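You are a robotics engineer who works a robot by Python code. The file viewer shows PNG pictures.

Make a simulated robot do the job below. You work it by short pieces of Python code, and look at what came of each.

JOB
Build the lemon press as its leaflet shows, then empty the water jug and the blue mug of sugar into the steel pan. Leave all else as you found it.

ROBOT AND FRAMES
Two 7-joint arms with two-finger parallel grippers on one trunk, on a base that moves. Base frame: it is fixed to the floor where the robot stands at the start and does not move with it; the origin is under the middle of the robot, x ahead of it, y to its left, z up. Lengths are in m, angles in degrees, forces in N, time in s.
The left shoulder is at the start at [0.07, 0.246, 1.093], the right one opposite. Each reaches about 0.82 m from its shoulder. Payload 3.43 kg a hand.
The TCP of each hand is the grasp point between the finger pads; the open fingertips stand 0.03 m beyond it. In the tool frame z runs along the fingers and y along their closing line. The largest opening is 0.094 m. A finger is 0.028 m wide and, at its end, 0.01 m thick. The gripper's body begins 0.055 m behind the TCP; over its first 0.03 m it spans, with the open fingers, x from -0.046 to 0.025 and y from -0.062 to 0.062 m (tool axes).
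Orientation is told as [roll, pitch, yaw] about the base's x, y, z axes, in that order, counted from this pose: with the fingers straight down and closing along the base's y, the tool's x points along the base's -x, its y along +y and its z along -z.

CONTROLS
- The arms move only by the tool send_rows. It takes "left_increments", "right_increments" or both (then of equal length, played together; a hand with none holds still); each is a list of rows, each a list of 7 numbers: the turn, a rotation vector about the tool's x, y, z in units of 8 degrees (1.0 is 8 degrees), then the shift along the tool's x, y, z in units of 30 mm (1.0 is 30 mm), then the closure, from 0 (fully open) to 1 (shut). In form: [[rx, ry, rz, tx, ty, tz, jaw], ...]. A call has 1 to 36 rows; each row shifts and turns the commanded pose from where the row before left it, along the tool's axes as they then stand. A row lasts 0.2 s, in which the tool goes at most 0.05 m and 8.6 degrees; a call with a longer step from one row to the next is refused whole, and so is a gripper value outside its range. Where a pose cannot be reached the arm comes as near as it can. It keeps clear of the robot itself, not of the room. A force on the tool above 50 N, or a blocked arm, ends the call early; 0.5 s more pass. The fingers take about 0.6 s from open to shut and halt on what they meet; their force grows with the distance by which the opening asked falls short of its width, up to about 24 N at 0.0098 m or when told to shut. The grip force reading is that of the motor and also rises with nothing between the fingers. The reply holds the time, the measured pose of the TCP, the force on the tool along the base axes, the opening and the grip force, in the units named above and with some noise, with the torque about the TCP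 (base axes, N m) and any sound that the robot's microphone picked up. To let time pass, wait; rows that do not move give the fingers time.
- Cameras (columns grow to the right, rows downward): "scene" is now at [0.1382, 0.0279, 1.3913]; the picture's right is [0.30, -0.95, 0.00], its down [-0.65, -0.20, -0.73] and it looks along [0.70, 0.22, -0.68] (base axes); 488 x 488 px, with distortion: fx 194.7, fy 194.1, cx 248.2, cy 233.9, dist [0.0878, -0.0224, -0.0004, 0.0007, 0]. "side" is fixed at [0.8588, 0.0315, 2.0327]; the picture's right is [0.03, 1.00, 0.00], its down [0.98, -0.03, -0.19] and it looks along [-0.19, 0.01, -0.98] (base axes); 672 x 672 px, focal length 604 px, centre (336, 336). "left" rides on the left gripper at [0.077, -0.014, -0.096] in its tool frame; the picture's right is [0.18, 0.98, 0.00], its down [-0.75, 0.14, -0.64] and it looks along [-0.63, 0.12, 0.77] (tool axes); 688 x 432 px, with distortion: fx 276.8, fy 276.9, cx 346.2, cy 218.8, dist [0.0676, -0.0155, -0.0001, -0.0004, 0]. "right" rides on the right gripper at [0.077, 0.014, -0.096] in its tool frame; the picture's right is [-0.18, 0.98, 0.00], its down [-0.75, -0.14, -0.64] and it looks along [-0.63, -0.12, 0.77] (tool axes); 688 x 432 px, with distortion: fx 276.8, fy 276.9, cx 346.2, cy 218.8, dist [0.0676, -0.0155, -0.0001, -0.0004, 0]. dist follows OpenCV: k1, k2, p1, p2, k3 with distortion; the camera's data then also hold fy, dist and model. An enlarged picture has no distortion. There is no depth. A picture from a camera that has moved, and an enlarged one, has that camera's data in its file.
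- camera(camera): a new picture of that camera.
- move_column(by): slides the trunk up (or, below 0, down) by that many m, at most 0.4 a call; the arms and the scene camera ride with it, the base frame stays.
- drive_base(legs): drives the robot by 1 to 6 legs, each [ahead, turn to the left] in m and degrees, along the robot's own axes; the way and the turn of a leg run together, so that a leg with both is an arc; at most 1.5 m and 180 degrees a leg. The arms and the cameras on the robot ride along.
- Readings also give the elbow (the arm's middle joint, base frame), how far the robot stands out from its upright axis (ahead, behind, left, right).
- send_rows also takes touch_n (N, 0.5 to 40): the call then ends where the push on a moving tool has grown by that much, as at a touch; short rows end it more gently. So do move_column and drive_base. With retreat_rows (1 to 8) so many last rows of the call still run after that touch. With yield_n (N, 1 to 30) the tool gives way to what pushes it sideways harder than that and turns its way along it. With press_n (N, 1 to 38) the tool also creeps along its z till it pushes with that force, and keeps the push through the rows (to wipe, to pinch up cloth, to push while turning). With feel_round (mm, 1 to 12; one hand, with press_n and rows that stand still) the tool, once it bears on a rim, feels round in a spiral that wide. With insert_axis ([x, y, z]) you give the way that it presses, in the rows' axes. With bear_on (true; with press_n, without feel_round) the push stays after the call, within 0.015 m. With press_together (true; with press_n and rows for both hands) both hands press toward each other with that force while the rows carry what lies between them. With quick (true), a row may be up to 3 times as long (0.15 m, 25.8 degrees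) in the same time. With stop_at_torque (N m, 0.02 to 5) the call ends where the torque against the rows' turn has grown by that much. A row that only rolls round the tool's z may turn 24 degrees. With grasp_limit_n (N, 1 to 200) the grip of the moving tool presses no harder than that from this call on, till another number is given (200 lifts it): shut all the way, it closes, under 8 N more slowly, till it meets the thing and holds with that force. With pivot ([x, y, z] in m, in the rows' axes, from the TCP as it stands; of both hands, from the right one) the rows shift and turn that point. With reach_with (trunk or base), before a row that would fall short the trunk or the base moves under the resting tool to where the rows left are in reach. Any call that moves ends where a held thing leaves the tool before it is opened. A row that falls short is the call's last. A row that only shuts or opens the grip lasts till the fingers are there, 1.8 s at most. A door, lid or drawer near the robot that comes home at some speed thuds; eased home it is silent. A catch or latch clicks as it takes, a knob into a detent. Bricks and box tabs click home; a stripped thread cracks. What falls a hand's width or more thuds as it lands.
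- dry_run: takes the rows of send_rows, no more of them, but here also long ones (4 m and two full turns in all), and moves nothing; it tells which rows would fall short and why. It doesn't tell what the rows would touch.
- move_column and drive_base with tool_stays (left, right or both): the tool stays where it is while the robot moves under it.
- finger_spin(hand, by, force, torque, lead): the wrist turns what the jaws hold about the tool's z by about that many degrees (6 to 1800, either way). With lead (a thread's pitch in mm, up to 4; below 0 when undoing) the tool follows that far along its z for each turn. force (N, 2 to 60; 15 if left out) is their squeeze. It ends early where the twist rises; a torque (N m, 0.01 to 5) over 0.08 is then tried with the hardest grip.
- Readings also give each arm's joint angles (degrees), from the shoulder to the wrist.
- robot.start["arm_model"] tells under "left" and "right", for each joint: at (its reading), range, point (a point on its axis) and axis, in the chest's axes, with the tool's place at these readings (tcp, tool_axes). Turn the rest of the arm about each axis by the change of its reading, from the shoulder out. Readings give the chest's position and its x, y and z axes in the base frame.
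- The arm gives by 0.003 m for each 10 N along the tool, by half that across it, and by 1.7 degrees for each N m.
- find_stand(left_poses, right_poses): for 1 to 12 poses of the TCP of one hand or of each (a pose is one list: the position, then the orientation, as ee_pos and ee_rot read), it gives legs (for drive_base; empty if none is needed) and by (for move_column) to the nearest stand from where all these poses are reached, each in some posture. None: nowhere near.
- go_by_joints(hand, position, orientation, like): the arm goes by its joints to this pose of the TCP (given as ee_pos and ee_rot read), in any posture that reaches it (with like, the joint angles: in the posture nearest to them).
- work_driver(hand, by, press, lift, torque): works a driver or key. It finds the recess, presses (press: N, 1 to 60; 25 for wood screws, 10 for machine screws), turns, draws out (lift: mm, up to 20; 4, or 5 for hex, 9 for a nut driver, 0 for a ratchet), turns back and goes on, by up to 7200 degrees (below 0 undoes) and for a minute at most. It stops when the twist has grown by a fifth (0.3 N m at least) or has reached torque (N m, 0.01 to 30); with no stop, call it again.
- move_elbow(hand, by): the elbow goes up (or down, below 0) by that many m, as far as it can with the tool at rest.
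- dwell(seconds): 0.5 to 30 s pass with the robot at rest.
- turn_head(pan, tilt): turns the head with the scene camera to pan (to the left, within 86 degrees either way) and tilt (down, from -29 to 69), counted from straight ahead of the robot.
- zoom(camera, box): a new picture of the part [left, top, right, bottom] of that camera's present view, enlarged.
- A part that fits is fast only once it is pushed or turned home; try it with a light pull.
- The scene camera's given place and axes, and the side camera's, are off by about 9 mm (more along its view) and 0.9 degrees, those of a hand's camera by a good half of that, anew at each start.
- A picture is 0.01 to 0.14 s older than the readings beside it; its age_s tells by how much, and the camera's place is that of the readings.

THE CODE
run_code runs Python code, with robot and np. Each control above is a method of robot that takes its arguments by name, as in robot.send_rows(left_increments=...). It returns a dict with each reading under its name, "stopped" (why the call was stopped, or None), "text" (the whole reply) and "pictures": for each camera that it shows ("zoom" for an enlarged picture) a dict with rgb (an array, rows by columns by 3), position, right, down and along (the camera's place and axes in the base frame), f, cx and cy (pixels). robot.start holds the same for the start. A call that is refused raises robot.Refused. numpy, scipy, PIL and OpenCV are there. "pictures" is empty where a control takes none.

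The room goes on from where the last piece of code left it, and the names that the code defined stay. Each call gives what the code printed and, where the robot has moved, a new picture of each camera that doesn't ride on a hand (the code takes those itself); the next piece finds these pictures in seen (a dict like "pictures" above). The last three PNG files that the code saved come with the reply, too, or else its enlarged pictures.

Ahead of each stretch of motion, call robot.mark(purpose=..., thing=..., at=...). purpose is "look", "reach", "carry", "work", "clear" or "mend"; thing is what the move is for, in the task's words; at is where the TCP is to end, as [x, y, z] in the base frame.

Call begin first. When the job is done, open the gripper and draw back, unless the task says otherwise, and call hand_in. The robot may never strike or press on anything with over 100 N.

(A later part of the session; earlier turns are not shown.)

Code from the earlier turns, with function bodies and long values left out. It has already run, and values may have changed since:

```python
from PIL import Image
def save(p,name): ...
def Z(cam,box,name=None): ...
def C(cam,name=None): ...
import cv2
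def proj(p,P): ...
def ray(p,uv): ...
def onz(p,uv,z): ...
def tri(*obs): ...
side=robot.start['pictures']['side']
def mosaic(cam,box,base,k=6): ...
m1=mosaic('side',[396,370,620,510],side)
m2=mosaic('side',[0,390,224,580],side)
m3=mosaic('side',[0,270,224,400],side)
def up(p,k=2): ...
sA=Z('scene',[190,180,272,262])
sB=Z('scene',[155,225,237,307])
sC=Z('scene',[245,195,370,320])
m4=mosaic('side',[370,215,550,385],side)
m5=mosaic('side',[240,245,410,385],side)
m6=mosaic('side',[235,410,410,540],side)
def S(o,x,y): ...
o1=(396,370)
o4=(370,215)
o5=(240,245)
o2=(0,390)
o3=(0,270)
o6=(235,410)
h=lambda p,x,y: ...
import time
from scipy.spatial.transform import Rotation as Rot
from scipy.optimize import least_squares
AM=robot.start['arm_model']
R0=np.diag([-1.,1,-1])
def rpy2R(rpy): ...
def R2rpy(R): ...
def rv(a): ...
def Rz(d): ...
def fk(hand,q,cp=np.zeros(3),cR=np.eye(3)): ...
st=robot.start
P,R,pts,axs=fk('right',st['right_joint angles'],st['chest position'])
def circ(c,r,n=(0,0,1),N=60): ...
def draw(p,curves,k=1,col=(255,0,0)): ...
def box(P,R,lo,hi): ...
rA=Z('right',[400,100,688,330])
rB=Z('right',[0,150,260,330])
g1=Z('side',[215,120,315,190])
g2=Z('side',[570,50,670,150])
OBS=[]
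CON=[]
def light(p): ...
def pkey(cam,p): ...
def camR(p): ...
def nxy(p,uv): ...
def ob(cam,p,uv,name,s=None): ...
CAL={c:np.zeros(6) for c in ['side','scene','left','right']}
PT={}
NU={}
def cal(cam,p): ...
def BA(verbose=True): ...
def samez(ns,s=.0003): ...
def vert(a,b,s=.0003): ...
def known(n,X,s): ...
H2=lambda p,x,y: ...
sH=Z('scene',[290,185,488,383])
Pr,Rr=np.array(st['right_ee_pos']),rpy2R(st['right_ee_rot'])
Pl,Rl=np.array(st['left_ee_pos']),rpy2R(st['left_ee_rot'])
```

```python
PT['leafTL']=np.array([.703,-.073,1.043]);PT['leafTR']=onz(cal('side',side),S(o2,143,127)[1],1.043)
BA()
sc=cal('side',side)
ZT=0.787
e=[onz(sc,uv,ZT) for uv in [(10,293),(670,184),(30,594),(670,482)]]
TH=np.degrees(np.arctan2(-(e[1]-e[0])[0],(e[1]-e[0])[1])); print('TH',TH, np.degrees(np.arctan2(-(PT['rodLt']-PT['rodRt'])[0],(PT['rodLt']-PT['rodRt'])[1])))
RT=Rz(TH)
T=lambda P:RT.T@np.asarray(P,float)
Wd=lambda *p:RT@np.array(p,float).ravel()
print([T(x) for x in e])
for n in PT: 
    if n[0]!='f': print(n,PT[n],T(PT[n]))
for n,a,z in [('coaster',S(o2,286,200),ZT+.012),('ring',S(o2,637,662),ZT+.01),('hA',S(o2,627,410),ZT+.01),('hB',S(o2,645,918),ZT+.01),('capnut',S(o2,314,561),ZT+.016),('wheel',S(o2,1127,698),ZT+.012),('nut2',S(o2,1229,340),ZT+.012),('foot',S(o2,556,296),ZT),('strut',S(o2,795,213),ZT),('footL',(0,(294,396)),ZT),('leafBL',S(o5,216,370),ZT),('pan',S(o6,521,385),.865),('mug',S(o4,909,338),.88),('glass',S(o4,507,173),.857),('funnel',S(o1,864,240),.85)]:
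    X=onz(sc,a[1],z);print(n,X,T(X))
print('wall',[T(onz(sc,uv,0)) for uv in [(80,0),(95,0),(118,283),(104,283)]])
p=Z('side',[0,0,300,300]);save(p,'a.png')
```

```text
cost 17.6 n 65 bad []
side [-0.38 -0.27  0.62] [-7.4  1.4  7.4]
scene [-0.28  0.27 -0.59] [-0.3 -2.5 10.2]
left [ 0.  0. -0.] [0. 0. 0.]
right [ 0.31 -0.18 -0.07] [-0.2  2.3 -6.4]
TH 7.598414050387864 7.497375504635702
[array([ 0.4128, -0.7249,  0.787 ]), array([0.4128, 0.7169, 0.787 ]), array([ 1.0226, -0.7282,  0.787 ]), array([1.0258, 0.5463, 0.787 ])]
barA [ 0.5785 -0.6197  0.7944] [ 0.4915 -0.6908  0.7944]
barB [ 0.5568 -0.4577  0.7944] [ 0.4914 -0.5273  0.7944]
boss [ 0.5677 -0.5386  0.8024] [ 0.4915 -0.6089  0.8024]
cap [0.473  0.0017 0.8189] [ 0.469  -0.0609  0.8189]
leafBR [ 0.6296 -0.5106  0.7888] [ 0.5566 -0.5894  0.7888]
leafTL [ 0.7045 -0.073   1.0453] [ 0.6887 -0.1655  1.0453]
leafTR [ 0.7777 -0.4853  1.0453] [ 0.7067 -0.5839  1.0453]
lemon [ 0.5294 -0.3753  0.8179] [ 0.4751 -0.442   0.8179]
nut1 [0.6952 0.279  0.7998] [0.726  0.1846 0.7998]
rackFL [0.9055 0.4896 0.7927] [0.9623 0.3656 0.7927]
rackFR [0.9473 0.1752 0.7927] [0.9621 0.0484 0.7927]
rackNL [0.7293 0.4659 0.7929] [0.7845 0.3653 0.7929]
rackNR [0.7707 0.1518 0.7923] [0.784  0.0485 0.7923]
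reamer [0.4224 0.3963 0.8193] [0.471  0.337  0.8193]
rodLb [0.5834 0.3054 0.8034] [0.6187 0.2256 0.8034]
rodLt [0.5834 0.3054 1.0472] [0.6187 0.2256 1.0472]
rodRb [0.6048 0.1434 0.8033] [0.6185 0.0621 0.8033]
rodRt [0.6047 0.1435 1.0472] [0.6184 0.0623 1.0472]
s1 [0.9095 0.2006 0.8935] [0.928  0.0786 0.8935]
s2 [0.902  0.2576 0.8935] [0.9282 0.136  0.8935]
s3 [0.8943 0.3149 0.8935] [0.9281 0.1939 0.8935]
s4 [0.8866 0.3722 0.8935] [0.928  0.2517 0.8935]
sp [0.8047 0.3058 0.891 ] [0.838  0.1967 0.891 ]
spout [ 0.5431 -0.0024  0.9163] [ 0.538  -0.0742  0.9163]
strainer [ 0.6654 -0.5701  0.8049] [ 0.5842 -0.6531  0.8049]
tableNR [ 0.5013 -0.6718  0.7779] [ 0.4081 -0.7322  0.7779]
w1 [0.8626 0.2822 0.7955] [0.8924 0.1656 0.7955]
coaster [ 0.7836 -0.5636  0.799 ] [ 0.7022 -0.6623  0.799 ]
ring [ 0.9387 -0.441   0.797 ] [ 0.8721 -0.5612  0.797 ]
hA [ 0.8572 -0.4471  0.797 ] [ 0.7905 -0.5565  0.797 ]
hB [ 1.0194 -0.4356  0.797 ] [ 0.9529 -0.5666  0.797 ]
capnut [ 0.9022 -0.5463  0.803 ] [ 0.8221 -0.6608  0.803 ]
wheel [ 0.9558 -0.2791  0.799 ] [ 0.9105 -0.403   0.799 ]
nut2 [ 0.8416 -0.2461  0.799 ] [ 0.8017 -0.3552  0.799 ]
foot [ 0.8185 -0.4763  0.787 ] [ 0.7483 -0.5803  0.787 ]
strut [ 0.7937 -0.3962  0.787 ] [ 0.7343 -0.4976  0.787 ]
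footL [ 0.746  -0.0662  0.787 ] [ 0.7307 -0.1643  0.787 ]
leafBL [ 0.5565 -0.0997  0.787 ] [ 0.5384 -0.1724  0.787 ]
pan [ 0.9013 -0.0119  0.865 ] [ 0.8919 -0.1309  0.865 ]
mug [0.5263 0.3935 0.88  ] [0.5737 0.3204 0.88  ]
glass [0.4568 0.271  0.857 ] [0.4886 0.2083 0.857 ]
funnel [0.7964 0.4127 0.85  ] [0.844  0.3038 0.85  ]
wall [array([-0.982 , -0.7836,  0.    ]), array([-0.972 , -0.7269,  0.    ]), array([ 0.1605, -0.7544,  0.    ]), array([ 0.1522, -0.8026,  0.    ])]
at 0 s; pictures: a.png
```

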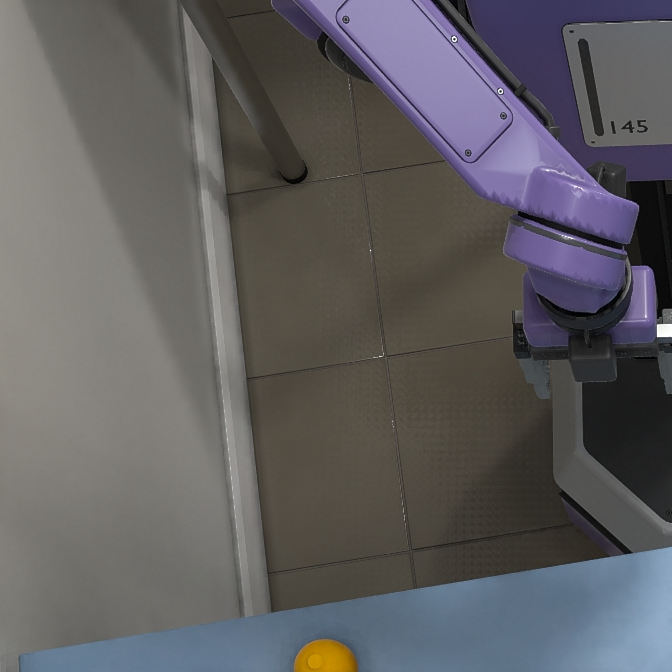

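```python
TH=7.55; RT=Rz(TH); ZT=0.785
def RO(psi,tilt=0,roll=0):
    # table frame: tool +x (camera side) points to azimuth psi when fingers are down; tilt>0 swings the fingers toward the camera side (camera on top)
    Rd=Rz(psi)@np.diag([1.,-1,-1])
    return Rd@rv([0,np.radians(tilt),0])@rv([np.radians(roll),0,0])
print(RO(0,60))
def seg(a,b,n): return np.linspace(a,b,n)
def sd_box(P,c,R,h):
    d=np.abs((P-c)@R)-h; return np.linalg.norm(np.maximum(d,0),axis=1)+np.minimum(d.max(1),0)
def sd_cyl(P,u,v,r,z0,z1):
    d=np.stack([np.hypot(P[:,0]-u,P[:,1]-v)-r,np.abs(P[:,2]-(z0+z1)/2)-(z1-z0)/2],1); return np.linalg.norm(np.maximum(d,0),axis=1)+np.minimum(d.max(1),0)
lTL,lTR,lBR=T(PT['leafTL']),T(PT['leafTR']),T(PT['leafBR'])
ex=(lTR-lTL)/np.linalg.norm(lTR-lTL); ey=lBR-lTR; ey-=ex*(ey@ex); Ly=np.linalg.norm(ey); ey/=Ly
ENV={'leaf':lambda P:sd_box(P,(lTL+lTR)/2+ey*Ly/2,np.array([ex,ey,np.cross(ex,ey)]).T,np.array([.212,Ly/2+.002,.004])),
 'strut':lambda P:sd_box(P,np.array([.69,-.375,.88]),np.eye(3),np.array([.045,.128,.09])),
 'wallR':lambda P:P[:,1]+.765,'wallB':lambda P:1.05-P[:,0],
 'table':lambda P:sd_box(P,np.array([.72,.4,ZT-.02]),np.eye(3),np.array([.31,1.13,.02])),
 'rodR':lambda P:sd_cyl(P,.6185,.0622,.005,.8,1.047),'rodL':lambda P:sd_cyl(P,.6185,.2256,.005,.8,1.047),
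 'jug':lambda P:np.minimum(sd_cyl(P,.612,-.066,.062,.78,.92),sd_cyl(P,.7,-.062,.02,.8,.92)),
 'pan':lambda P:np.minimum(sd_cyl(P,.892,-.131,.104,.78,.87),sd_box(P,np.array([.892,-.131,.855]),np.eye(3),np.array([.047,.153,.012]))),
 'mug':lambda P:np.minimum(sd_cyl(P,.574,.320,.04,.78,.88),sd_cyl(P,.63,.32,.015,.8,.87)),
 'funnel':lambda P:sd_cyl(P,.844,.304,.048,.78,.85),'spindle':lambda P:sd_cyl(P,.838,.197,.014,.78,.891),
 'glass':lambda P:sd_cyl(P,.4886,.208,.027,.78,.857),'reamer':lambda P:sd_cyl(P,.471,.337,.024,.78,.82),'cap':lambda P:sd_cyl(P,.469,-.061,.03,.78,.82)}
for i,v in enumerate([.0786,.136,.194,.2517]): ENV['s%d'%(i+1)]=lambda P,v=v:sd_cyl(P,.928,v,.011,.78,.894)
def grip_spheres(w=.094,hand='right'):
    L=[]
    for y in [-.038,-.019,0,.019,.038]:
        for z in [-.068,-.088,-.108]:
            for x in [-.012,.012]: L.append((x,y,z,.013))
    for s in (-1,1):
        for z,th in [(.023,.005),(.01,.005),(-.005,.008),(-.02,.008),(-.035,.008),(-.05,.008)]:
            for x in (-.009,0,.009): L.append((x,s*(w/2+th),z,th+.0005))
    cy=.014 if hand=='right' else -.014
    L+=[(.085,cy,-.106,.02),(.062,cy*.7,-.118,.009),(.045,cy*.5,-.125,.009),(-.032,0,-.075,.018),(-.032,0,-.095,.018),(0,0,-.135,.04),(0,0,-.16,.04)]
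    return np.array(L)
def body(P,R,pts=None,w=.094,hand='right'):
    G=grip_spheres(w,hand); X=P+G[:,:3]@R.T; r=G[:,3]; tag=['hand']*len(r)
    X=np.vstack([X,P-R[:,2]*.19]); r=np.r_[r,.052]; tag+=['wrist']
    if pts is not None:
        X=np.vstack([X,seg(pts[5],pts[3],12),seg(pts[3],pts[1],8)]); r=np.r_[r,[.045]*12,[.06]*8]; tag+=['fore']*12+['upper']*8
    return X,r,tag
def clear(P,R,pts=None,w=.094,skip=(),hand='right',top=1):
    X,r,tag=body(P,R,pts,w,hand); out=[]
    for n,g in ENV.items():
        if n in skip: continue
        d=g(X)-r
        if n=='table': d[:30+36]+=np.where(np.arange(66)>=30,1,0)
        i=d.argmin(); out.append((round(float(d[i]),3),n,tag[i]))
    out.sort(); return out[0] if top==1 else out[:top]
LO=np.array(AM['right']['range'])[:,0];HI=np.array(AM['right']['range'])[:,1]
def ik(hand,P,R,q0,cp,cR,pref=None,it=60,wn=0.15):
    q=np.array(q0,float)
    for i in range(it):
        p,r,pts,ax=fk(hand,q,cp,cR)
        e=np.r_[P-p,0.3*Rot.from_matrix(R@r.T).as_rotvec()]
        J=np.vstack([np.cross(ax,p-pts).T,0.3*ax.T])
        free=np.ones(7)
        for _ in range(2):
            Jf=J*free; Ji=Jf.T@np.linalg.inv(Jf@Jf.T+1e-4*np.eye(6)); dq=Ji@e
            if pref is not None and i<it-8: dq+=(np.diag(free)-Ji@Jf)@(wn*np.radians(pref-q))
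            bad=((q<=LO+1)&(dq<0))|((q>=HI-1)&(dq>0))
            if not bad.any(): break
            free[bad]=0
        m=np.abs(dq).max(); dq*=min(1,.3/max(m,1e-9))
        q=np.clip(q+np.degrees(dq),LO+1,HI-1)
        if np.linalg.norm(e)<2e-4 and (pref is None or m<2e-3): break
    p,r,pts,ax=fk(hand,q,cp,cR)
    return q,np.linalg.norm(np.r_[P-p,0.3*Rot.from_matrix(R@r.T).as_rotvec()]),pts
qR=np.array(st['right_joint angles'])
def test(stand,P,R,w=.094,skip=(),hand='right',q0=None):
    u,v,phi,z=stand
    q0=qR.copy() if q0 is None else q0
    best=None
    for d7 in (0,-150):
        q1=q0.copy(); q1[6]=np.clip(q1[6]+d7,-160,160)
        q,e,pts=ik(hand,np.array(P),R,q1,np.array([u,v,z]),Rz(phi),pref=np.array([150,30,20,90,0,-60,0]),it=40)
        if best is None or e<best[1]-1e-3: best=(q,e,pts)
        if e<1e-3: break
    q,e,pts=best
    return round(e,3),q.round(0),clear(np.array(P),R,pts,w,skip,hand)
JOBS={'coaster':((.702,-.662,.817),RO(180),.094,()),'coasterP':((.6185,.144,.84),RO(180),.094,()),
 'ring':((.872,-.561+.044,.817),RO(180),.04,()),'strainer':((.584,-.653,.822),RO(180),.04,()),'bar':((.4915,-.609,.817),RO(90),.06,()),
 'wheel':((.91,-.403,.817),RO(180),.04,()),'capnut':((.822,-.661,.817),RO(180),.04,()),'nut2':((.802,-.355,.817),RO(90),.05,()),'top':((.6185,.144,1.13),RO(180),.04,())}
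t0=time.time()
for stand in [(.14,-.4,90,1.15),(.14,-.3,90,1.15),(.14,-.2,90,1.15),(.14,-.2,60,1.15),(.14,-.3,60,1.15),(.14,-.2,45,1.15)]:
    print(stand)
    for n,(P,R,w,sk) in JOBS.items(): print('  ',n,*test(stand,P,R,w,sk))
print(time.time()-t0)
Image.new('RGB',(4,4)).save('n.png')
```

```text
[[ 0.5    0.     0.866]
 [ 0.    -1.     0.   ]
 [ 0.866  0.    -0.5  ]]
(0.14, -0.4, 90, 1.15)
   coaster 0.392 [  88.  146.   58.  143.  -50. -163.  165.] (0.024, 'leaf', 'wrist')
   coasterP 0.0 [118.  22. -14.  72.  17. -51.  76.] (0.002, 'rodR', 'fore')
   ring 0.0 [ 60. 133.  50.  72. -23. -54.  13.] (0.031, 'leaf', 'fore')
   strainer 0.0 [ 107.   90.  -84.  111. -104.   81.   44.] (0.015, 'leaf', 'hand')
   bar 0.334 [169. -22. 146. 143. -43. -37.  21.] (0.022, 'leaf', 'hand')
   wheel 0.0 [ 69. 126.  61.  69. -40. -64.  37.] (0.038, 'leaf', 'fore')
   capnut 0.0 [ 154.  146.  138.   62. -137. -131.    8.] (-0.045, 'leaf', 'fore')
   nut2 0.078 [ 149.  146.   79.   85.  -68. -163. -171.] (-0.045, 'leaf', 'fore')
   top 0.0 [148.  19. -17.  67.  21. -92.  95.] (0.074, 'rodL', 'hand')
(0.14, -0.3, 90, 1.15)
   coaster 0.293 [  42.  108.   17.  109. -163.  -17. -171.] (-0.049, 'leaf', 'fore')
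   coasterP 0.0 [130.  20. -24.  98.  22. -36.  58.] (0.013, 'rodL', 'hand')
   ring 0.0 [ 70. 132.  35.  55.  -8. -61.  -4.] (0.021, 'leaf', 'fore')
   strainer 0.22 [ 169.  146.  146.   75.  163. -115.  -20.] (-0.058, 'strut', 'fore')
   bar 0.316 [169. -22. 146. 143.   2. -39. -16.] (0.022, 'leaf', 'hand')
   wheel 0.0 [ 70. 128.  51.  60. -27. -63.  18.] (0.035, 'leaf', 'fore')
   capnut 0.002 [101. 139.  28.  11. -12. -86. -16.] (-0.04, 'leaf', 'fore')
   nut2 0.113 [ 136.  146.   86.   80.  -60. -163. -171.] (-0.039, 'leaf', 'fore')
   top 0.0 [ 169.   70.   24.   94.  -26. -125.  145.] (0.074, 'rodL', 'hand')
(0.14, -0.2, 90, 1.15)
   coaster 0.015 [ 106.  146.  -96.    6. -119.   92.   91.] (-0.026, 'leaf', 'fore')
   coasterP 0.0 [140.  22. -33. 117.  24. -23.  40.] (0.013, 'rodL', 'hand')
   ring 0.012 [108. 132.  42.   3. -29. -91. -10.] (-0.037, 'leaf', 'fore')
   strainer 0.319 [ 169.  146.  146.  105.  163. -112.  -35.] (-0.013, 'leaf', 'upper')
   bar 0.422 [169. -22. 146. 143. -87.  -7.  46.] (0.022, 'leaf', 'hand')
   wheel 0.0 [ 82. 128.  35.  40. -14. -71.   3.] (0.014, 'leaf', 'fore')
   capnut 0.106 [ 98. 146.  62.  23. -44. -87. -14.] (-0.028, 'leaf', 'fore')
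   nut2 0.159 [ 128.  146.   91.   73.  -56. -163. -171.] (-0.043, 'leaf', 'fore')
   top 0.0 [  79.  100.  129.  113.  -12. -153.  171.] (0.065, 'leaf', 'upper')
(0.14, -0.2, 60, 1.15)
   coaster 0.0 [ 63. 137.  52.  76. -31. -54. -12.] (0.017, 'leaf', 'fore')
   coasterP 0.0 [125.  -4.  -3.  91.  19. -40.  65.] (0.013, 'rodL', 'hand')
   ring 0.0 [ 86. 117.  63.  62. -52. -76.  22.] (-0.012, 'leaf', 'fore')
   strainer 0.288 [  -8.  112.   78.  131. -163.  -40. -171.] (0.015, 'leaf', 'hand')
   bar 0.0 [ 111.   74.  -83.  115. -104.   74.  119.] (0.022, 'leaf', 'hand')
   wheel 0.0 [103. 109.  58.  65. -62. -83.  40.] (-0.013, 'leaf', 'fore')
   capnut 0.0 [ 82. 117.  45.  41. -24. -73.  -9.] (-0.025, 'leaf', 'fore')
   nut2 0.0 [ 87. 124.  68. 100. -71. -78. 148.] (-0.033, 'leaf', 'fore')
   top 0.0 [157.   1.   1.  86.  23. -83.  85.] (0.074, 'rodL', 'hand')
(0.14, -0.3, 60, 1.15)
   coaster 0.0 [ 60. 142.  61.  98. -51. -50.  11.] (0.024, 'leaf', 'wrist')
   coasterP 0.0 [110.  -5.   3.  61.  14. -58.  82.] (-0.004, 'rodR', 'fore')
   ring 0.0 [ 95. 117.  64.  77. -64. -81.  42.] (-0.021, 'leaf', 'fore')
   strainer 0.265 [ 106.  146.   61.  143.  -49. -163.  131.] (0.015, 'leaf', 'hand')
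   bar 0.0 [131.  61. -90. 134. -93.  59. 115.] (0.022, 'leaf', 'hand')
   wheel 0.0 [115. 104.  48.  71. -65. -85.  54.] (-0.011, 'leaf', 'fore')
   capnut 0.0 [ 77. 126.  64.  70. -49. -69.  15.] (0.017, 'leaf', 'fore')
   nut2 0.0 [102. 115.  59. 103. -75. -86. 165.] (-0.038, 'leaf', 'fore')
   top 0.0 [136.  -1.   9.  55.  25. -98.  98.] (0.074, 'rodL', 'hand')
(0.14, -0.2, 45, 1.15)
   coaster 0.0 [ 81. 131.  67.  86. -61. -72.  16.] (0.024, 'leaf', 'wrist')
   coasterP 0.0 [116. -15.   7.  70.  14. -53.  75.] (0.002, 'rodR', 'fore')
   ring 0.0 [119. 100.  42.  64. -62. -84.  34.] (-0.028, 'leaf', 'fore')
   strainer 0.0 [ 61. 146.  64. 107. -61. -51.   7.] (0.015, 'leaf', 'hand')
   bar 0.0 [ 23. 140.  61. 125. -13. -11.  41.] (0.022, 'leaf', 'hand')
   wheel 0.055 [169. 107.  10.  65. -77. -97.  53.] (-0.035, 'leaf', 'fore')
   capnut 0.0 [101. 108.  56.  53. -54. -82.  12.] (-0.005, 'leaf', 'fore')
   nut2 0.0 [129.  30. -37.  96.  34. -35.  77.] (0.016, 'strut', 'hand')
   top 0.0 [143.  -9.  15.  64.  25. -93.  91.] (0.074, 'rodL', 'hand')
3.749528408050537
at 0 s; pictures: none, as the robot has not moved
```

```python
def unit(a): a=np.array(a,float); return a/np.linalg.norm(a)
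def sp1(a,p,q):
    p=p-a*(a@p);q=q-a*(a@q); return np.arctan2(a@np.cross(p,q),p@q)
def dec3(a1,a2,a3,R):
    p=a3;q=R@a3; c=a1@a2; al=(c*(a2@p)-a1@q)/(c*c-1); be=(c*(a1@q)-a2@p)/(c*c-1); x=np.cross(a1,a2)
    g2=(1-al*al-be*be-2*al*be*c)/(x@x)
    if g2<0: return []
    out=[]
    for s in (1,-1):
        z=al*a1+be*a2+s*np.sqrt(g2)*x
        t2=sp1(a2,p,z);t1=sp1(a1,z,q); M=(rv(a1*t1)@rv(a2*t2)).T@R; w=unit(np.cross(a3,a2))
        out.append(np.degrees([t1,t2,sp1(a3,w,M@w)]))
    return out
def wrap(q,lo,hi):
    m=(lo+hi)/2; return (q-m+180)%360-180+m
def allik(hand,P,R,cp,cR,step=10,sw=None,margin=2):
    m=AM[hand];A=[unit(a) for a in m['axis']];p=np.array(m['point']);at=np.array(m['at']);TA=np.array(m['tool_axes']).T
    P=cR.T@(np.array(P)-cp);R=cR.T@R; S_=p[1];W0=p[5]; W=P+R@(TA.T@(W0-np.array(m['tcp'])))
    d=np.linalg.norm(W-S_); key='_e'+hand
    if key not in AM:
        j=np.linspace(2,144,143); AM[key]=(j,np.array([np.linalg.norm(p[3]+rv(A[3]*np.radians(x-at[3]))@(W0-p[3])-S_) for x in j]))
    j,dd=AM[key]; k=dd.argmax()
    if d>dd[k] or d<dd[-1]: return []
    q4=np.interp(-d,-dd[k:],j[k:]); R4=rv(A[3]*np.radians(q4-at[3])); W1=p[3]+R4@(W0-p[3])
    n=unit(W-S_); a=unit(W1-S_); x=np.cross(a,n); Ra=rv(unit(x)*np.arctan2(np.linalg.norm(x),a@n))
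    Ra=rv(n*sp1(n,Ra@(p[3]-S_),np.array([0,0,1.])))@Ra
    out=[]
    for s in (np.arange(-180,180,step) if sw is None else sw):
        Rs=rv(n*np.radians(s))@Ra
        for d3 in dec3(A[0],A[1],A[2],Rs):
            qa=wrap(d3+at[:3],LO[:3],HI[:3])
            if (qa<LO[:3]+margin).any() or (qa>HI[:3]-margin).any(): continue
            for dw in dec3(A[4],A[5],A[6],(Rs@R4).T@R@TA.T):
                qb=wrap(dw+at[4:],LO[4:],HI[4:])
                if (qb<LO[4:]+margin).any() or (qb>HI[4:]-margin).any(): continue
                out.append((s,np.r_[qa,q4,qb]))
    return out
def best(stand,P,R,w=.094,skip=(),hand='right',filt=lambda q:q[5]<0,sw=np.arange(-100,101,10)):
    u,v,phi,z=stand; cp=np.array([u,v,z]);cR=Rz(phi); res=[]
    for s,q in allik(hand,P,R,cp,cR,sw=sw):
        if filt(q): res.append((clear(np.array(P),R,fk(hand,q,cp,cR)[2],w,skip,hand),s,q.round(0)))
    return res
def show(stand,n,P,R,w=.094,sk=(),**k):
    res=best(stand,P,R,w,sk,**k)
    for lab,f in [('A',lambda q:q[1]<90),('B',lambda q:q[1]>=90)]:
        r=[x for x in res if f(x[2])]
        if r:
            b=max(r,key=lambda x:(x[0][0],-abs(x[1]))); print('  ',n,lab,b[0],b[1],b[2].astype(int),'ok',[int(x[1]) for x in r if x[0][0]>.01])
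    if not res: print('  ',n,'none')
JOBS['nut2']=((.802,-.355,.817),RO(-90),.05,())
t0=time.time()
for stand in [(.14,-.4,90,1.2),(.14,-.3,60,1.2),(.14,-.3,45,1.2),(.14,-.4,35,1.2)]:
    print(stand)
    for n,(P,R,w,sk) in JOBS.items(): show(stand,n,P,R,w,sk)
print(time.time()-t0)
```

```text
(0.14, -0.4, 90, 1.2)
   coaster A (-0.034, 'leaf', 'fore') -70 [-57  86  87  86 110 -71 -71] ok []
   coaster B (0.014, 'leaf', 'fore') 0 [ 59 141  21  86   8 -32 -38] ok [0]
   coasterP A (0.013, 'rodL', 'hand') -40 [100   4 -39  67  68 -59  54] ok [-100, -90, -80, -70, -60, -50, -40, -30]
   ring A (0.032, 'strut', 'hand') -50 [126  83 -82  66  81 -62 -34] ok [-80, -70, -60, -50]
   ring B (0.032, 'strut', 'hand') 0 [ 52 116  35  66  12 -45  -9] ok [-50, -40, -30, -20, -10, 0, 10, 20, 30, 40, 50]
   strainer A (0.015, 'leaf', 'hand') -80 [-13  84  40 106 126 -78 -90] ok [-90, -80]
   strainer B (0.015, 'leaf', 'hand') -20 [ 49 137  10 106  60 -26 -94] ok [-80, -70, -60, -50, -40, -30, -20]
   bar A (0.022, 'leaf', 'hand') -80 [-40  85  74 122 135 -76 -21] ok [-90, -80]
   bar B (0.022, 'leaf', 'hand') -20 [ 50 145   6 122  93 -19 -51] ok [-80, -70, -60, -50, -40, -30, -20]
   wheel A (0.07, 'pan', 'hand') -20 [165  77 -94  63  41 -50  -9] ok [-80, -70, -60, -50, -40, -30, -20]
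   wheel B (0.07, 'pan', 'hand') 0 [ 29 106  60  63  12 -47   4] ok [-40, -30, -20, -10, 0, 10, 20, 30, 40, 50, 60, 70]
   capnut A (0.003, 'leaf', 'fore') -70 [-51  78  78  56 102 -75 -43] ok []
   capnut B (0.014, 'leaf', 'fore') -20 [ 71 119  -3  56  41 -55 -34] ok [-50, -40, -30, -20, -10, 0, 10]
   nut2 A (0.016, 'strut', 'hand') -20 [ 153   61  -79   97   52  -30 -118] ok [-50, -40, -30, -20]
   nut2 B (0.016, 'strut', 'hand') 0 [  6 118  83  97   6 -24 -87] ok [-40, -30, -20, -10, 0, 10, 20, 30, 40]
   top A (0.074, 'rodL', 'hand') 0 [144  16 -21  72  24 -83  88] ok [-100, -90, -80, -70, -60, -50, -40, -30, -20, -10, 0, 10, 20, 30, 40, 50, 60, 70, 80, 90, 100]
   top B (0.074, 'rodL', 'hand') 70 [ -45  123 -137   72  -31 -110  130] ok [70, 80]
(0.14, -0.3, 60, 1.2)
   coaster A (-0.002, 'leaf', 'fore') -30 [154  67 -91  93  66 -39 -71] ok []
   coaster B (0.024, 'leaf', 'wrist') 20 [ 49 128  54  93 -33 -33  -6] ok [-10, 0, 10, 20, 30, 40, 50]
   coasterP A (0.004, 'rodR', 'fore') -30 [ 99 -20 -26  55  54 -61  66] ok []
   ring A (0.032, 'strut', 'hand') 0 [146  69 -54  71  11 -42  -7] ok [-80, -70, -60, -50, -40, -30, -20, -10, 0, 10]
   ring B (0.032, 'strut', 'hand') 0 [-34 111 126  71  11 -42  -7] ok [-20, -10, 0, 10, 20, 30, 40, 50, 60]
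   strainer A (0.015, 'leaf', 'hand') -40 [ 153   66  -99  113   94  -40 -107] ok [-90, -80, -70, -60, -50, -40]
   strainer B (0.015, 'leaf', 'hand') 0 [ 34 131  48 113   3 -13 -53] ok [-50, -40, -30, -20, -10, 0, 10, 20]
   bar A (0.022, 'leaf', 'hand') -50 [146  69 -95 128 121 -48 -44] ok [-90, -80, -70, -60, -50]
   bar B (0.022, 'leaf', 'hand') -10 [ 32 132  40 128 114 -10 -81] ok [-60, -50, -40, -30, -20, -10]
   wheel A (0.07, 'pan', 'hand') 0 [122  61 -28  65  12 -46   8] ok [-80, -70, -60, -50, -40, -30, -20, -10, 0, 10, 20, 30, 40]
   wheel B (0.046, 'leaf', 'fore') 50 [ 10  94 126  65 -48 -62  41] ok [50, 60, 70]
   capnut A (0.022, 'leaf', 'fore') -20 [152  76 -80  64  41 -50 -36] ok [-60, -50, -40, -30, -20]
   capnut B (0.022, 'leaf', 'fore') 0 [ 17 105  72  64  12 -47 -22] ok [-30, -20, -10, 0, 10, 20, 30, 40, 50, 60, 70, 80, 90]
   nut2 A (0.016, 'strut', 'hand') 0 [136  49 -38  98   6 -24 -83] ok [-50, -40, -30, -20, -10, 0, 10, 20, 30]
   nut2 B (0.016, 'strut', 'hand') 0 [-44 131 142  98   6 -24 -83] ok [-20, -10, 0, 10, 20, 30, 40, 50]
   top A (0.074, 'rodL', 'hand') 0 [135  -4   4  61  26 -88  91] ok [-30, -20, -10, 0, 10, 20, 30, 40, 50, 60, 70, 80, 90, 100]
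(0.14, -0.3, 45, 1.2)
   coaster A (0.022, 'leaf', 'fore') 0 [162  60 -70  98   6 -23 -29] ok [-10, 0, 100]
   coaster B (0.024, 'leaf', 'wrist') 10 [ -2 117 102  98 -19 -25  -9] ok [-10, 0, 10, 20, 30, 40, 100]
   coasterP none
   ring A (0.032, 'strut', 'hand') 0 [117  52 -22  68  12 -44   1] ok [-70, -60, -50, -40, -30, -20, -10, 0, 10, 20, 30, 40, 50]
   ring B (-0.029, 'leaf', 'fore') 90 [168 107   0  68 -76 -86  48] ok []
   strainer A (0.015, 'leaf', 'hand') -10 [166  55 -83 119  61 -12 -96] ok [-100, -90, -80, -70, -60, -50, -40, -30, -20, -10]
   strainer B (0.015, 'leaf', 'hand') 0 [  1 125  88 119   2  -7 -44] ok [-40, -30, -20, -10, 0, 10, 20, 30]
   bar A (0.022, 'leaf', 'hand') -20 [161  56 -85 135 133 -22 -76] ok [-100, -90, -80, -70, -60, -50, -40, -30, -20]
   bar B (0.022, 'leaf', 'hand') -10 [  -2  124   84  135  148  -15 -100] ok [-50, -40, -30, -20, -10, 20, 30]
   wheel A (0.059, 'leaf', 'fore') 0 [104  42 -10  56  14 -52  16] ok [-70, -60, -50, -40, -30, -20, -10, 0, 10, 20, 30, 40, 50, 60, 70]
   capnut A (0.032, 'leaf', 'fore') 80 [ -60   68 -138   68  -70  -80   29] ok [-50, -40, -30, -20, -10, 0, 10, 20, 80, 90, 100]
   capnut B (0.034, 'leaf', 'fore') 50 [ 65 101  71  68 -49 -61  20] ok [-20, -10, 0, 10, 20, 30, 40, 50, 60, 70, 80, 90, 100]
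   nut2 A (0.016, 'strut', 'hand') 0 [120  32 -17  90   7 -29 -74] ok [-30, -20, -10, 0, 10, 20, 30, 40, 50]
   top none
(0.14, -0.4, 35, 1.2)
   coaster A (0.024, 'leaf', 'wrist') 0 [133  41 -32 106   4 -17 -11] ok [-20, -10, 0, 10]
   coaster B (-0.063, 'wallR', 'upper') 40 [-12 110 140 106 -68 -41  51] ok []
   coasterP none
   ring A (0.032, 'strut', 'hand') 0 [105  29  -7  61  13 -49  18] ok [-50, -40, -30, -20, -10, 0, 10, 20, 30, 40, 50, 60]
   strainer A (0.015, 'leaf', 'hand') -10 [ 135   34  -39  130  116  -10 -126] ok [-90, -80, -70, -60, -50, -40, -30, -20, -10, 10]
   strainer B (0.013, 'wallR', 'upper') 10 [ -29  131  136  130 -111  -10   90] ok [10]
   bar none
   wheel A (0.003, 'leaf', 'fore') 0 [ 84  19   2  23  20 -72  36] ok []
   capnut A (0.049, 'leaf', 'fore') 10 [120  50 -14  76  -6 -40   9] ok [-40, -30, -20, -10, 0, 10, 20]
   nut2 A (0.011, 'leaf', 'fore') 20 [107  23  13  71 -18 -46 -37] ok [20, 30]
   top none
3.0724050998687744
at 0 s; pictures: none, as the robot has not moved
```

```python
from scipy.ndimage import map_coordinates, gaussian_filter
def edgefit(p,c,r,n=(0,0,1),search=6,arc=None,N=90,fixr=False,iters=3,sign=0,dbg=None):
    "fit a 3D circle (centre in its plane, radius) to image edges; p is a calibrated picture"
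    img=gaussian_filter(p['rgb'].astype(float),(1,1,0)); n=unit(n); a=unit(RT[:,0]-n*(n@RT[:,0])) if abs(n@RT[:,0])<.95 else unit(np.cross(n,[0,0,1])); b=np.cross(n,a)
    c=np.array(c,float)
    t=np.linspace(0,2*np.pi,N,endpoint=False) if arc is None else np.concatenate([np.radians(np.linspace(x,y,max(5,int(N*(y-x)/360)))) for x,y in arc])
    E=np.outer(np.cos(t),a)+np.outer(np.sin(t),b)
    for it in range(iters):
        uv=proj(p,c+r*E); tg=proj(p,c+r*(E+1e-3*np.cross(n,E)))-uv; nn=np.c_[tg[:,1],-tg[:,0]]; nn/=np.linalg.norm(nn,axis=1)[:,None]
        nn*=np.sign(((proj(p,c+1.01*r*E)-uv)*nn).sum(1))[:,None]
        sr=search if it==0 else max(2.5,search/(it+1)); s=np.arange(-sr,sr+.01,.25)
        X=uv[:,None,:]+s[None,:,None]*nn[:,None,:]-.5
        V=np.stack([map_coordinates(img[...,k],[X[...,1],X[...,0]],order=1,mode='nearest') for k in range(3)],-1)
        G=V[:,4:]-V[:,:-4]; g=np.linalg.norm(G,axis=2) if sign==0 else sign*G.sum(2)
        k=g.argmax(1); wv=g.max(1); ep=uv+s[2:-2][k][:,None]*nn
        ok=(wv>0.25*np.median(wv))&(k>0)&(k<g.shape[1]-1)&(ep[:,0]>2)&(ep[:,1]>2)&(ep[:,0]<img.shape[1]-2)&(ep[:,1]<img.shape[0]-2)
        f=lambda x:((proj(p,c+x[0]*a+x[1]*b+(r+(0 if fixr else x[2]))*E[ok])-ep[ok])*nn[ok]).sum(1)
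        so=least_squares(f,np.zeros(3),loss='cauchy',f_scale=.7,x_scale=1e-3); x=so.x
        c=c+x[0]*a+x[1]*b; r=r+(0 if fixr else x[2])
    return c,r,float(np.median(np.abs(so.fun)))
def mpic(img,o):
    q=cal('side',side); q.update(rgb=img,f=side['f']*6,cx=(336-o[0])*6,cy=(336-o[1])*6); return q
M1,M2,M3,M4,M5,M6=[mpic(i,o) for i,o in [(m1,o1),(m2,o2),(m3,o3),(m4,o4),(m5,o5),(m6,o6)]]
def meas(n,p,uv,rpx,z,**k):
    c=onz(p,uv,z); r=rpx*((c-p['position'])@p['along'])/p['f']; c,r,e=edgefit(p,c,r,**k); print(n,T(c),'D=%.1f'%(2000*r),round(e,2)); return c,r
meas('coasterO',M2,(286,206),128,.797,arc=[(-130,10)]);meas('coasterI',M2,(284,198),94,.797,arc=[(-100,100)])
meas('ringO',M2,(636,662),150,.795,arc=[(-160,-20)]);meas('ringI',M2,(636,662),107,.795)
meas('hA',M2,(627,410),18,.795,search=3);meas('hB',M2,(645,918),18,.795,search=3);meas('wheel',M2,(1130,698),138,.792);meas('hub',M2,(1127,698),36,.797);meas('capnut',M2,(315,561),31,.801,arc=[(-170,-10)])
meas('nut2',M2,(1230,340),46,.797);meas('nut2h',M2,(1229,340),15.5,.797,search=3)
meas('strainer',M3,(306,578),123,.788,arc=[(-180,-10),(150,180)]);meas('lemon',M3,(873,174),84,.788);meas('barh',M3,(162,332),17,.797,search=3);meas('boss',M3,(386,288),39,.805,search=3);meas('bossh',M3,(386,288),18,.805,search=3)
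meas('baseO',M4,(374,607),146,.808);meas('baseI',M4,(374,608),131,.808,search=3);meas('glassO',M4,(507,173),85,.857);meas('mugO',M4,(909,338),117,.88);meas('reamer',M4,(812,134),66,.787,arc=[(-110,40)]);meas('rod',M4,(215,467),16,1.047,search=3,arc=[(60,260)])
meas('funnelO',M1,(864,240),144,.85,arc=[(-20,200)]);meas('funnelI',M1,(864,240),135,.85,arc=[(30,150)],search=3);meas('sl',M1,(251,630),35,.8935,search=3);meas('slI',M1,(251,630),18,.8935,search=3);meas('w',M1,(439,465),29,.795,search=3);meas('wI',M1,(439,465),16,.795,search=3);meas('w2',M1,(550,426),29,.795,search=3);meas('knob',M1,(549,277),43,.87)
meas('cap',M5,(497,135),86,.787);meas('capk',M5,(494,103),29,.819,search=3);
Image.new('RGB',(4,4)).save('n.png')
```

```text
coasterO [ 0.7012 -0.6605  0.797 ] D=92.2 0.5
coasterI [ 0.7014 -0.6634  0.797 ] D=63.7 0.33
ringO [ 0.8729 -0.5616  0.795 ] D=98.8 0.22
ringI [ 0.8728 -0.5615  0.795 ] D=70.0 0.32
hA [ 0.7914 -0.5564  0.795 ] D=11.8 0.26
hB [ 0.954  -0.5666  0.795 ] D=11.9 0.24
wheel [ 0.9112 -0.4034  0.792 ] D=89.3 0.21
hub [ 0.911  -0.4027  0.797 ] D=23.5 0.26
capnut [ 0.8229 -0.6598  0.801 ] D=21.3 0.22
nut2 [ 0.8019 -0.3547  0.797 ] D=30.1 0.51
nut2h [ 0.8019 -0.3548  0.797 ] D=10.5 0.2
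strainer [ 0.5853 -0.6511  0.788 ] D=84.5 0.25
lemon [ 0.4767 -0.4407  0.788 ] D=58.6 0.38
barh [ 0.4929 -0.689   0.797 ] D=11.8 0.25
boss [ 0.493  -0.6072  0.805 ] D=27.8 0.24
bossh [ 0.4927 -0.6076  0.805 ] D=13.0 0.23
baseO [0.6187 0.1445 0.808 ] D=100.3 0.25
baseI [0.6186 0.1446 0.808 ] D=90.5 0.25
glassO [0.4882 0.2088 0.857 ] D=57.7 0.23
mugO [0.573  0.3209 0.88  ] D=76.1 0.26
reamer [0.4719 0.3363 0.787 ] D=47.5 0.22
rod [0.6184 0.0629 1.047 ] D=8.0 0.24
funnelO [0.8434 0.3046 0.85  ] D=92.9 0.02
funnelI [0.8434 0.3046 0.85  ] D=87.7 0.24
sl [0.928  0.0794 0.8935] D=20.8 0.23
slI [0.9279 0.0794 0.8935] D=11.2 0.01
w [0.8924 0.1667 0.795 ] D=19.5 0.23
wI [0.8924 0.1667 0.795 ] D=10.9 0.02
w2 [0.8861 0.2057 0.795 ] D=19.5 0.03
knob [0.8383 0.1979 0.87  ] D=26.4 0.66
cap [ 0.4706 -0.0607  0.787 ] D=62.4 0.23
capk [ 0.4691 -0.0606  0.819 ] D=20.1 0.23
at 0 s; pictures: none, as the robot has not moved
```

```python
def show(stand,n,P,R,w=.094,sk=(),filt=lambda q:q[5]<0 and q[1]<90,**k):
    r=best(stand,P,R,w,sk,filt=filt,**k)
    if r:
        b=min(r,key=lambda x:abs(x[1])); print('  ',n,b[0],b[1],b[2].astype(int),'ok',[int(x[1]) for x in r if x[0][0]>.01][::1][:1],[int(x[1]) for x in r if x[0][0]>.01][-1:])
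    else: print('  ',n,'none')
JOBS['coaster']=((.701,-.662,.82),RO(195),.094,());JOBS['strainer']=((.585,-.651,.822),RO(195),.04,())
JOBS['lemon']=((.477,-.441,.818),RO(180),.08,())
for z in (1.093,1.2):
  for stand in [(.135,-.31,45,z),(.135,-.31,35,z)]:
    print(stand)
    for n in ['coaster','ring','strainer','bar','wheel','capnut','nut2','lemon']: show(stand,n,*JOBS[n])
  for stand in [(.135,-.31,90,z),(.135,-.12,90,z)]:
    print(stand)
    for n in ['coasterP','top']: show(stand,n,*JOBS[n])
    show(stand,'s1',(.928,.079,.875),RO(200,-55),.04,('s1',));show(stand,'s2',(.928,.136,.875),RO(200,-55),.04,('s1','s2'))
    show(stand,'sR',(.6185,.062,.885),RO(210,-55),.03,('rodR','glass'));show(stand,'sL',(.6185,.2256,.885),RO(190,-55),.03,('rodL','glass'))
    show(stand,'sRtop',(.6185,.062,1.14),RO(210,-55),.03,('rodR','glass'))
    show(stand,'fun',(.80,.29,.87),RO(110),.03,('funnel',));show(stand,'s4',(.928,.252,.9),RO(180),.04,('s4',));show(stand,'w1',(.892,.167,.823),RO(200),.04,('s1','s2','s3','s4'));show(stand,'glass',(.488,.209,.86),RO(200),.08,('glass',))
```

```text
(0.135, -0.31, 45, 1.093)
   coaster (0.014, 'leaf', 'fore') -10 [159  39 -73 107  28 -36 -54] ok [-10] [-10]
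   ring (0.031, 'leaf', 'fore') 0 [137  43 -36  77  14 -53   5] ok [-50] [30]
   strainer (0.017, 'leaf', 'hand') -10 [168  32 -86 129  35 -23 -78] ok [-80] [-10]
   bar none
   wheel (0.038, 'leaf', 'fore') 0 [123  37 -21  65  16 -60  19] ok [-40] [40]
   capnut (0.015, 'leaf', 'fore') 0 [153  53 -58  78  14 -52 -12] ok [-10] [100]
   nut2 (0.008, 'leaf', 'fore') 0 [138  25 -25  97  10 -40 -69] ok [] []
   lemon none
(0.135, -0.31, 35, 1.093)
   coaster (0.023, 'leaf', 'fore') 0 [157  37 -54 107   9 -35 -33] ok [-10] [10]
   ring (0.021, 'leaf', 'fore') 0 [125  34 -22  70  15 -57  10] ok [-30] [20]
   strainer (0.017, 'leaf', 'hand') -10 [158  26 -66 130  36 -23 -70] ok [-100] [-10]
   bar none
   wheel (0.017, 'leaf', 'fore') 0 [112  26 -10  52  18 -67  25] ok [-20] [20]
   capnut (0.015, 'leaf', 'fore') 0 [138  45 -38  75  14 -54  -7] ok [0] [40]
   nut2 (0.001, 'leaf', 'fore') 0 [130  16 -13  88  12 -46 -64] ok [] []
   lemon none
(0.135, -0.31, 90, 1.093)
   coasterP (0.009, 'rodR', 'fore') 0 [140  22 -24  98  11 -43  70] ok [-80] [-10]
   top (0.074, 'rodL', 'hand') 0 [165   9 -30  84  28 -94  86] ok [-100] [90]
   s1 (0.012, 's2', 'hand') 0 [ 141   43  -41   87 -140  -24  162] ok [0] [30]
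   s2 (0.013, 's3', 'hand') 0 [ 132   43  -32   77 -119  -22  143] ok [-10] [50]
   sR (-0.005, 'jug', 'hand') 0 [ 150   13  -21  141 -126  -58 -169] ok [] []
   sL (0.03, 'mug', 'hand') 0 [131   8  -7  97 -69 -59 154] ok [-30] [100]
   sRtop none
   fun none
   s4 none
   w1 none
   glass (0.056, 'reamer', 'hand') 0 [137   9 -10  96  12 -48  69] ok [-40] [80]
(0.135, -0.12, 90, 1.093)
   coasterP (0.013, 'rodL', 'hand') 0 [161  22 -47 132   6 -23  45] ok [-80] [0]
   top (0.074, 'rodL', 'hand') -90 [ 106  -17 -119  116  117 -145   39] ok [-90] [-90]
   s1 none
   s2 none
   sR none
   sL (0.03, 'mug', 'hand') -30 [ 139  -18  -23  138 -102  -31 -167] ok [-30] [-30]
   sRtop none
   fun (0.059, 'spindle', 'hand') 0 [138  39 -35  72  17 -62 126] ok [-70] [70]
   s4 (0.01, 'rodR', 'upper') 0 [112  59 -19  21  29 -96  58] ok [] []
   w1 (0.003, 'spindle', 'hand') 0 [142  56 -46  64  16 -61  19] ok [] []
   glass (0.056, 'reamer', 'hand') 0 [160   8 -21 138   6 -24  54] ok [-30] [20]
(0.135, -0.31, 45, 1.2)
   coaster (0.024, 'leaf', 'fore') 0 [160  59 -67  99   6 -23 -43] ok [-10] [0]
   ring (0.032, 'strut', 'hand') 0 [115  51 -20  67  12 -45   3] ok [-70] [50]
   strainer (0.017, 'leaf', 'hand') -10 [ 163   54  -79  120   64  -11 -112] ok [-100] [-10]
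   bar (0.022, 'leaf', 'hand') -20 [157  55 -80 136 136 -23 -75] ok [-100] [-20]
   wheel (0.055, 'leaf', 'fore') 0 [102  41  -8  53  14 -54  18] ok [-70] [70]
   capnut (0.028, 'leaf', 'fore') 0 [132  65 -39  68  11 -44 -15] ok [-50] [100]
   nut2 (0.016, 'strut', 'hand') 0 [119  31 -16  88   8 -30 -72] ok [-30] [40]
   lemon none
(0.135, -0.31, 35, 1.2)
   coaster (0.024, 'leaf', 'wrist') 0 [140  51 -42  98   6 -24 -36] ok [-20] [20]
   ring (0.032, 'strut', 'hand') 0 [105  39 -10  59  13 -50   8] ok [-60] [50]
   strainer (0.017, 'leaf', 'hand') 0 [155  50 -58 121   1  -5 -49] ok [-100] [0]
   bar (0.022, 'leaf', 'hand') -10 [147  48 -58 137 155 -18 -92] ok [-100] [-10]
   wheel (0.026, 'leaf', 'fore') 0 [ 91  28  -1  36  17 -64  24] ok [-40] [50]
   capnut (0.027, 'leaf', 'fore') 0 [115  53 -21  65  12 -46  -9] ok [-30] [70]
   nut2 (0.013, 'leaf', 'fore') 0 [112  20  -8  79   9 -37 -67] ok [-10] [30]
   lemon none
(0.135, -0.31, 90, 1.2)
   coasterP (0.013, 'rodL', 'hand') 0 [122  28 -16  91   8 -32  67] ok [-100] [10]
   top (0.074, 'rodL', 'hand') 0 [160  12 -29  95  20 -72  78] ok [-100] [100]
   s1 (0.012, 's2', 'hand') 10 [ 124   59  -20   77 -144  -33  162] ok [-20] [50]
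   s2 (0.013, 's3', 'hand') 0 [ 109   49  -15   65 -129  -26  156] ok [-40] [70]
   sR (-0.005, 'jug', 'hand') 0 [ 125   21  -14  130 -127  -72 -155] ok [] []
   sL (0.03, 'mug', 'hand') 0 [113  10  -4  88 -76 -58 165] ok [-40] [100]
   sRtop none
   fun none
   s4 none
   w1 none
   glass (0.056, 'reamer', 'hand') 0 [121  11  -7  90   9 -36  66] ok [-40] [100]
(0.135, -0.12, 90, 1.2)
   coasterP (0.013, 'rodL', 'hand') 0 [142  37 -38 123   2  -7  41] ok [-90] [20]
   top (0.074, 'rodL', 'hand') -20 [166 -13 -59 128  41 -68  38] ok [-100] [-20]
   s1 (-0.006, 'leaf', 'fore') 100 [ -59   38 -128   96 -154  -45   76] ok [] []
   s2 (0.011, 'leaf', 'fore') 90 [ -62   51 -134   93 -155  -49   93] ok [90] [90]
   sR none
   sL (0.03, 'mug', 'hand') 0 [ 124   16  -10  127 -103  -67 -157] ok [-40] [50]
   sRtop none
   fun (0.059, 'spindle', 'hand') 0 [121  47 -24  66  14 -53 123] ok [-90] [80]
   s4 none
   w1 (0.003, 'spindle', 'hand') 0 [114  65 -22  53  14 -55  18] ok [] []
   glass (0.056, 'reamer', 'hand') 0 [137  16 -16 130   1  -5  49] ok [-40] [70]
at 0 s; pictures: none, as the robot has not moved
```

```python
ST={}
def upd(r,quiet=False):
    for k,v in r.items():
        if k not in('pictures','text'): ST[k]=v
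    if not quiet: stat(r)
    return r
def base():
    x,y,h=ST['robot x, y, heading']; cR=np.array(ST['chest axes']).T
    return T(ST['chest position']),RT.T@cR,h-TH
def meas_pose(hand='right'): return T(ST[hand+'_ee_pos']),RT.T@rpy2R(ST[hand+'_ee_rot'])
def stat(r,hand='right'):
    P,R=meas_pose(hand);cp,cR,ph=base()
    print('t',ST['clock'],'stop:',r.get('stopped'),'| P',P,'zax',R[:,2].round(3),'psi %.1f'%np.degrees(np.arctan2(-R[0,1],R[1,1])+np.pi),'F',(RT.T@ST[hand+'_force']).round(1),'w',ST[hand+'_width'],'g',ST[hand+'_grip_force'],'q',np.round(ST[hand+'_joint angles']).astype(int),'base',cp.round(3),round(ph,1))
    ex={k:v for k,v in r.items() if k not in st and k not in('pictures',)}
    if ex: print('   ',ex)
upd(st)
def mark(purpose,thing,at): robot.mark(purpose=purpose,thing=thing,at=[float(x) for x in Wd(at)])
mark('reach','black coaster of the lemon press',(.701,-.662,.82))
r=upd(robot.move_column(by=0.11))
r=upd(robot.drive_base(legs=[[0.203,97.4]]))
print(r['text'])
```

```text
t 0.0 stop: None | P [ 0.3348 -0.1276  1.0235] zax [ 0.     0.002 -1.   ] psi 172.5 F [-0.8 -1.2 -0.1] w 0.0941 g 0.1 q [170  14  38 125  -2 -67  67] base [0.    0.001 1.092] -7.5
t 1.9 stop: None | P [ 0.3358 -0.1272  1.1317] zax [ 0.     0.002 -1.   ] psi 172.3 F [-0.4 -0.   0.4] w 0.0941 g 0.1 q [169  14  38 125  -3 -67  67] base [0.001 0.001 1.204] -7.5
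t 6.5 stop: None | P [0.2179 0.4668 1.133 ] zax [ 0.  0. -1.] psi 270.1 F [ 0.3  0.4 -0.3] w 0.0941 g 0.2 q [170  14  38 125  -2 -67  67] base [0.136 0.119 1.204] 90.0
    {'cut short': 'leg 1'}
clock: 6.5
left_ee_pos: [-0.4689, 0.3239, 1.109]
left_ee_rot: [-0.1, 0.0, 97.5]
left_force: [0.3, 1.2, 0.1]
left_wrist_torque: [-0.03, -0.01, 0.0]
left_width: 0.0939
left_grip_force: 0.1
left_joint angles: [152.3, -1.7, -68.0, 116.9, 50.0, -67.7, -64.8]
left_elbow: [-0.1755, 0.3147, 1.4532]
right_ee_pos: [0.1547, 0.4914, 1.133]
right_ee_rot: [0.0, 0.0, 97.6]
right_force: [0.2, 0.4, -0.3]
right_wrist_torque: [-0.01, 0.0, -0.01]
right_width: 0.0941
right_grip_force: 0.2
right_joint angles: [169.5, 14.0, 38.3, 124.7, -2.5, -67.2, 67.1]
right_elbow: [0.3972, 0.317, 1.4821]
trunk travel left (down, up): [-0.784, 0.056]
robot x, y, heading: [0.1161, 0.1373, 97.5]
stands out: [0.406, 0.272, 0.62, 0.369]
chest position: [0.1191, 0.1358, 1.2039]
chest axes: [[-0.1309, 0.9914, 0.0], [-0.9914, -0.1309, 0.0001], [0.0001, 0.0, 1.0]]
head pan, tilt: [17.5, 42.8]
cut short: leg 1
at 6 s; pictures: scene, side
```

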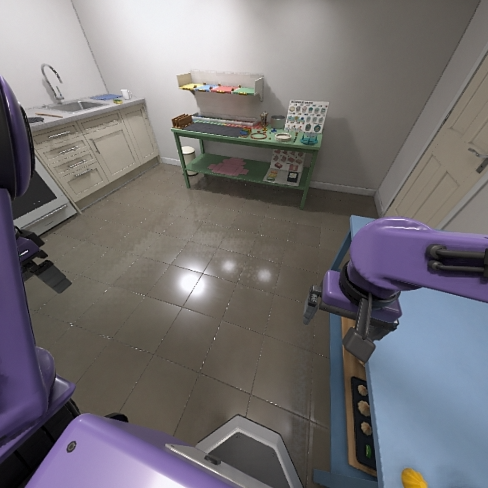

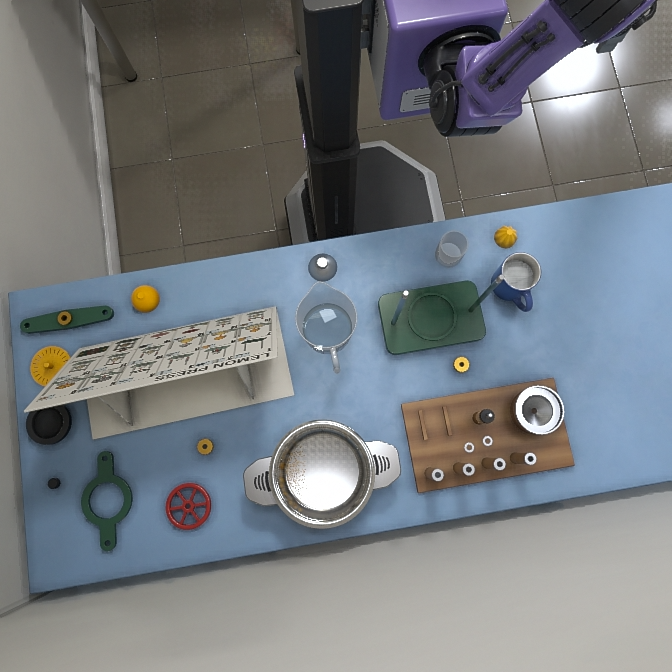

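```python
r=upd(robot.drive_base(legs=[[-0.43,0],[0,-52]]))
r=upd(robot.turn_head(pan=-45,tilt=48))
```

```text
t 11.6 stop: None | P [ 0.4613 -0.1618  1.1319] zax [ 0.  0. -1.] psi 217.8 F [ 0.3 -0.   0.2] w 0.0941 g 0.1 q [170  14  38 125  -3 -67  67] base [ 0.134 -0.309  1.204] 37.6
t 13.4 stop: None | P [ 0.4599 -0.161   1.1321] zax [ 0.  0. -1.] psi 217.8 F [ 0.3 -0.5 -0.1] w 0.0941 g 0.0 q [170  14  38 125  -3 -67  67] base [ 0.134 -0.31   1.204] 37.6
at 13 s; pictures: scene, side
```

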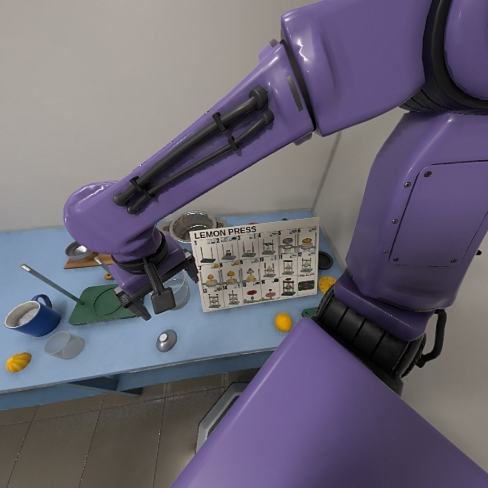

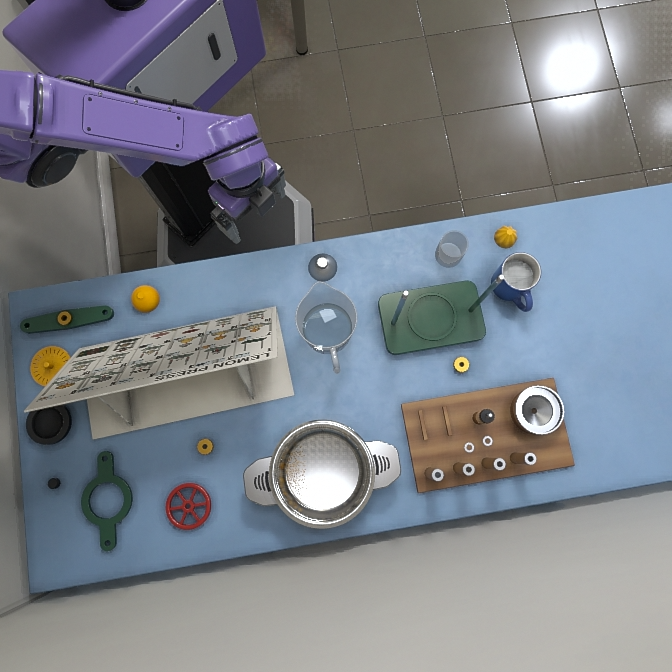

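```python
def rect(cam,boxes,corners,size):
    W,H=size; g=np.stack(np.meshgrid((np.arange(W)+.5)/W,(np.arange(H)+.5)/H),-1).reshape(-1,2)
    X=corners[0]+np.outer(g[:,0],corners[1]-corners[0])+np.outer(g[:,1],corners[2]-corners[0])
    out=np.zeros((H*W,3),np.uint8)
    for b in boxes:
        p=cal(cam,Z(cam,b)); uv=proj(p,X)-.5; h_,w_=p['rgb'].shape[:2]
        ok=((uv>2)&(uv<[w_-3,h_-3])).all(1)
        im=cv2.remap(p['rgb'],uv[:,0].reshape(H,W).astype('f4'),uv[:,1].reshape(H,W).astype('f4'),cv2.INTER_CUBIC).reshape(-1,3)
        out[ok]=im[ok]
    return out.reshape(H,W,3)
cTL,cTR,cBR=PT['leafTL'],PT['leafTR'],PT['leafBR']
im=rect('scene',[[x,y,x+81,y+81] for x in (182,250) for y in (208,245)],[cTL,cTR,cTL+cBR-cTR],(1700,1200))
save(im,'a.png')
```

```text
at 13 s; pictures: a.png
```

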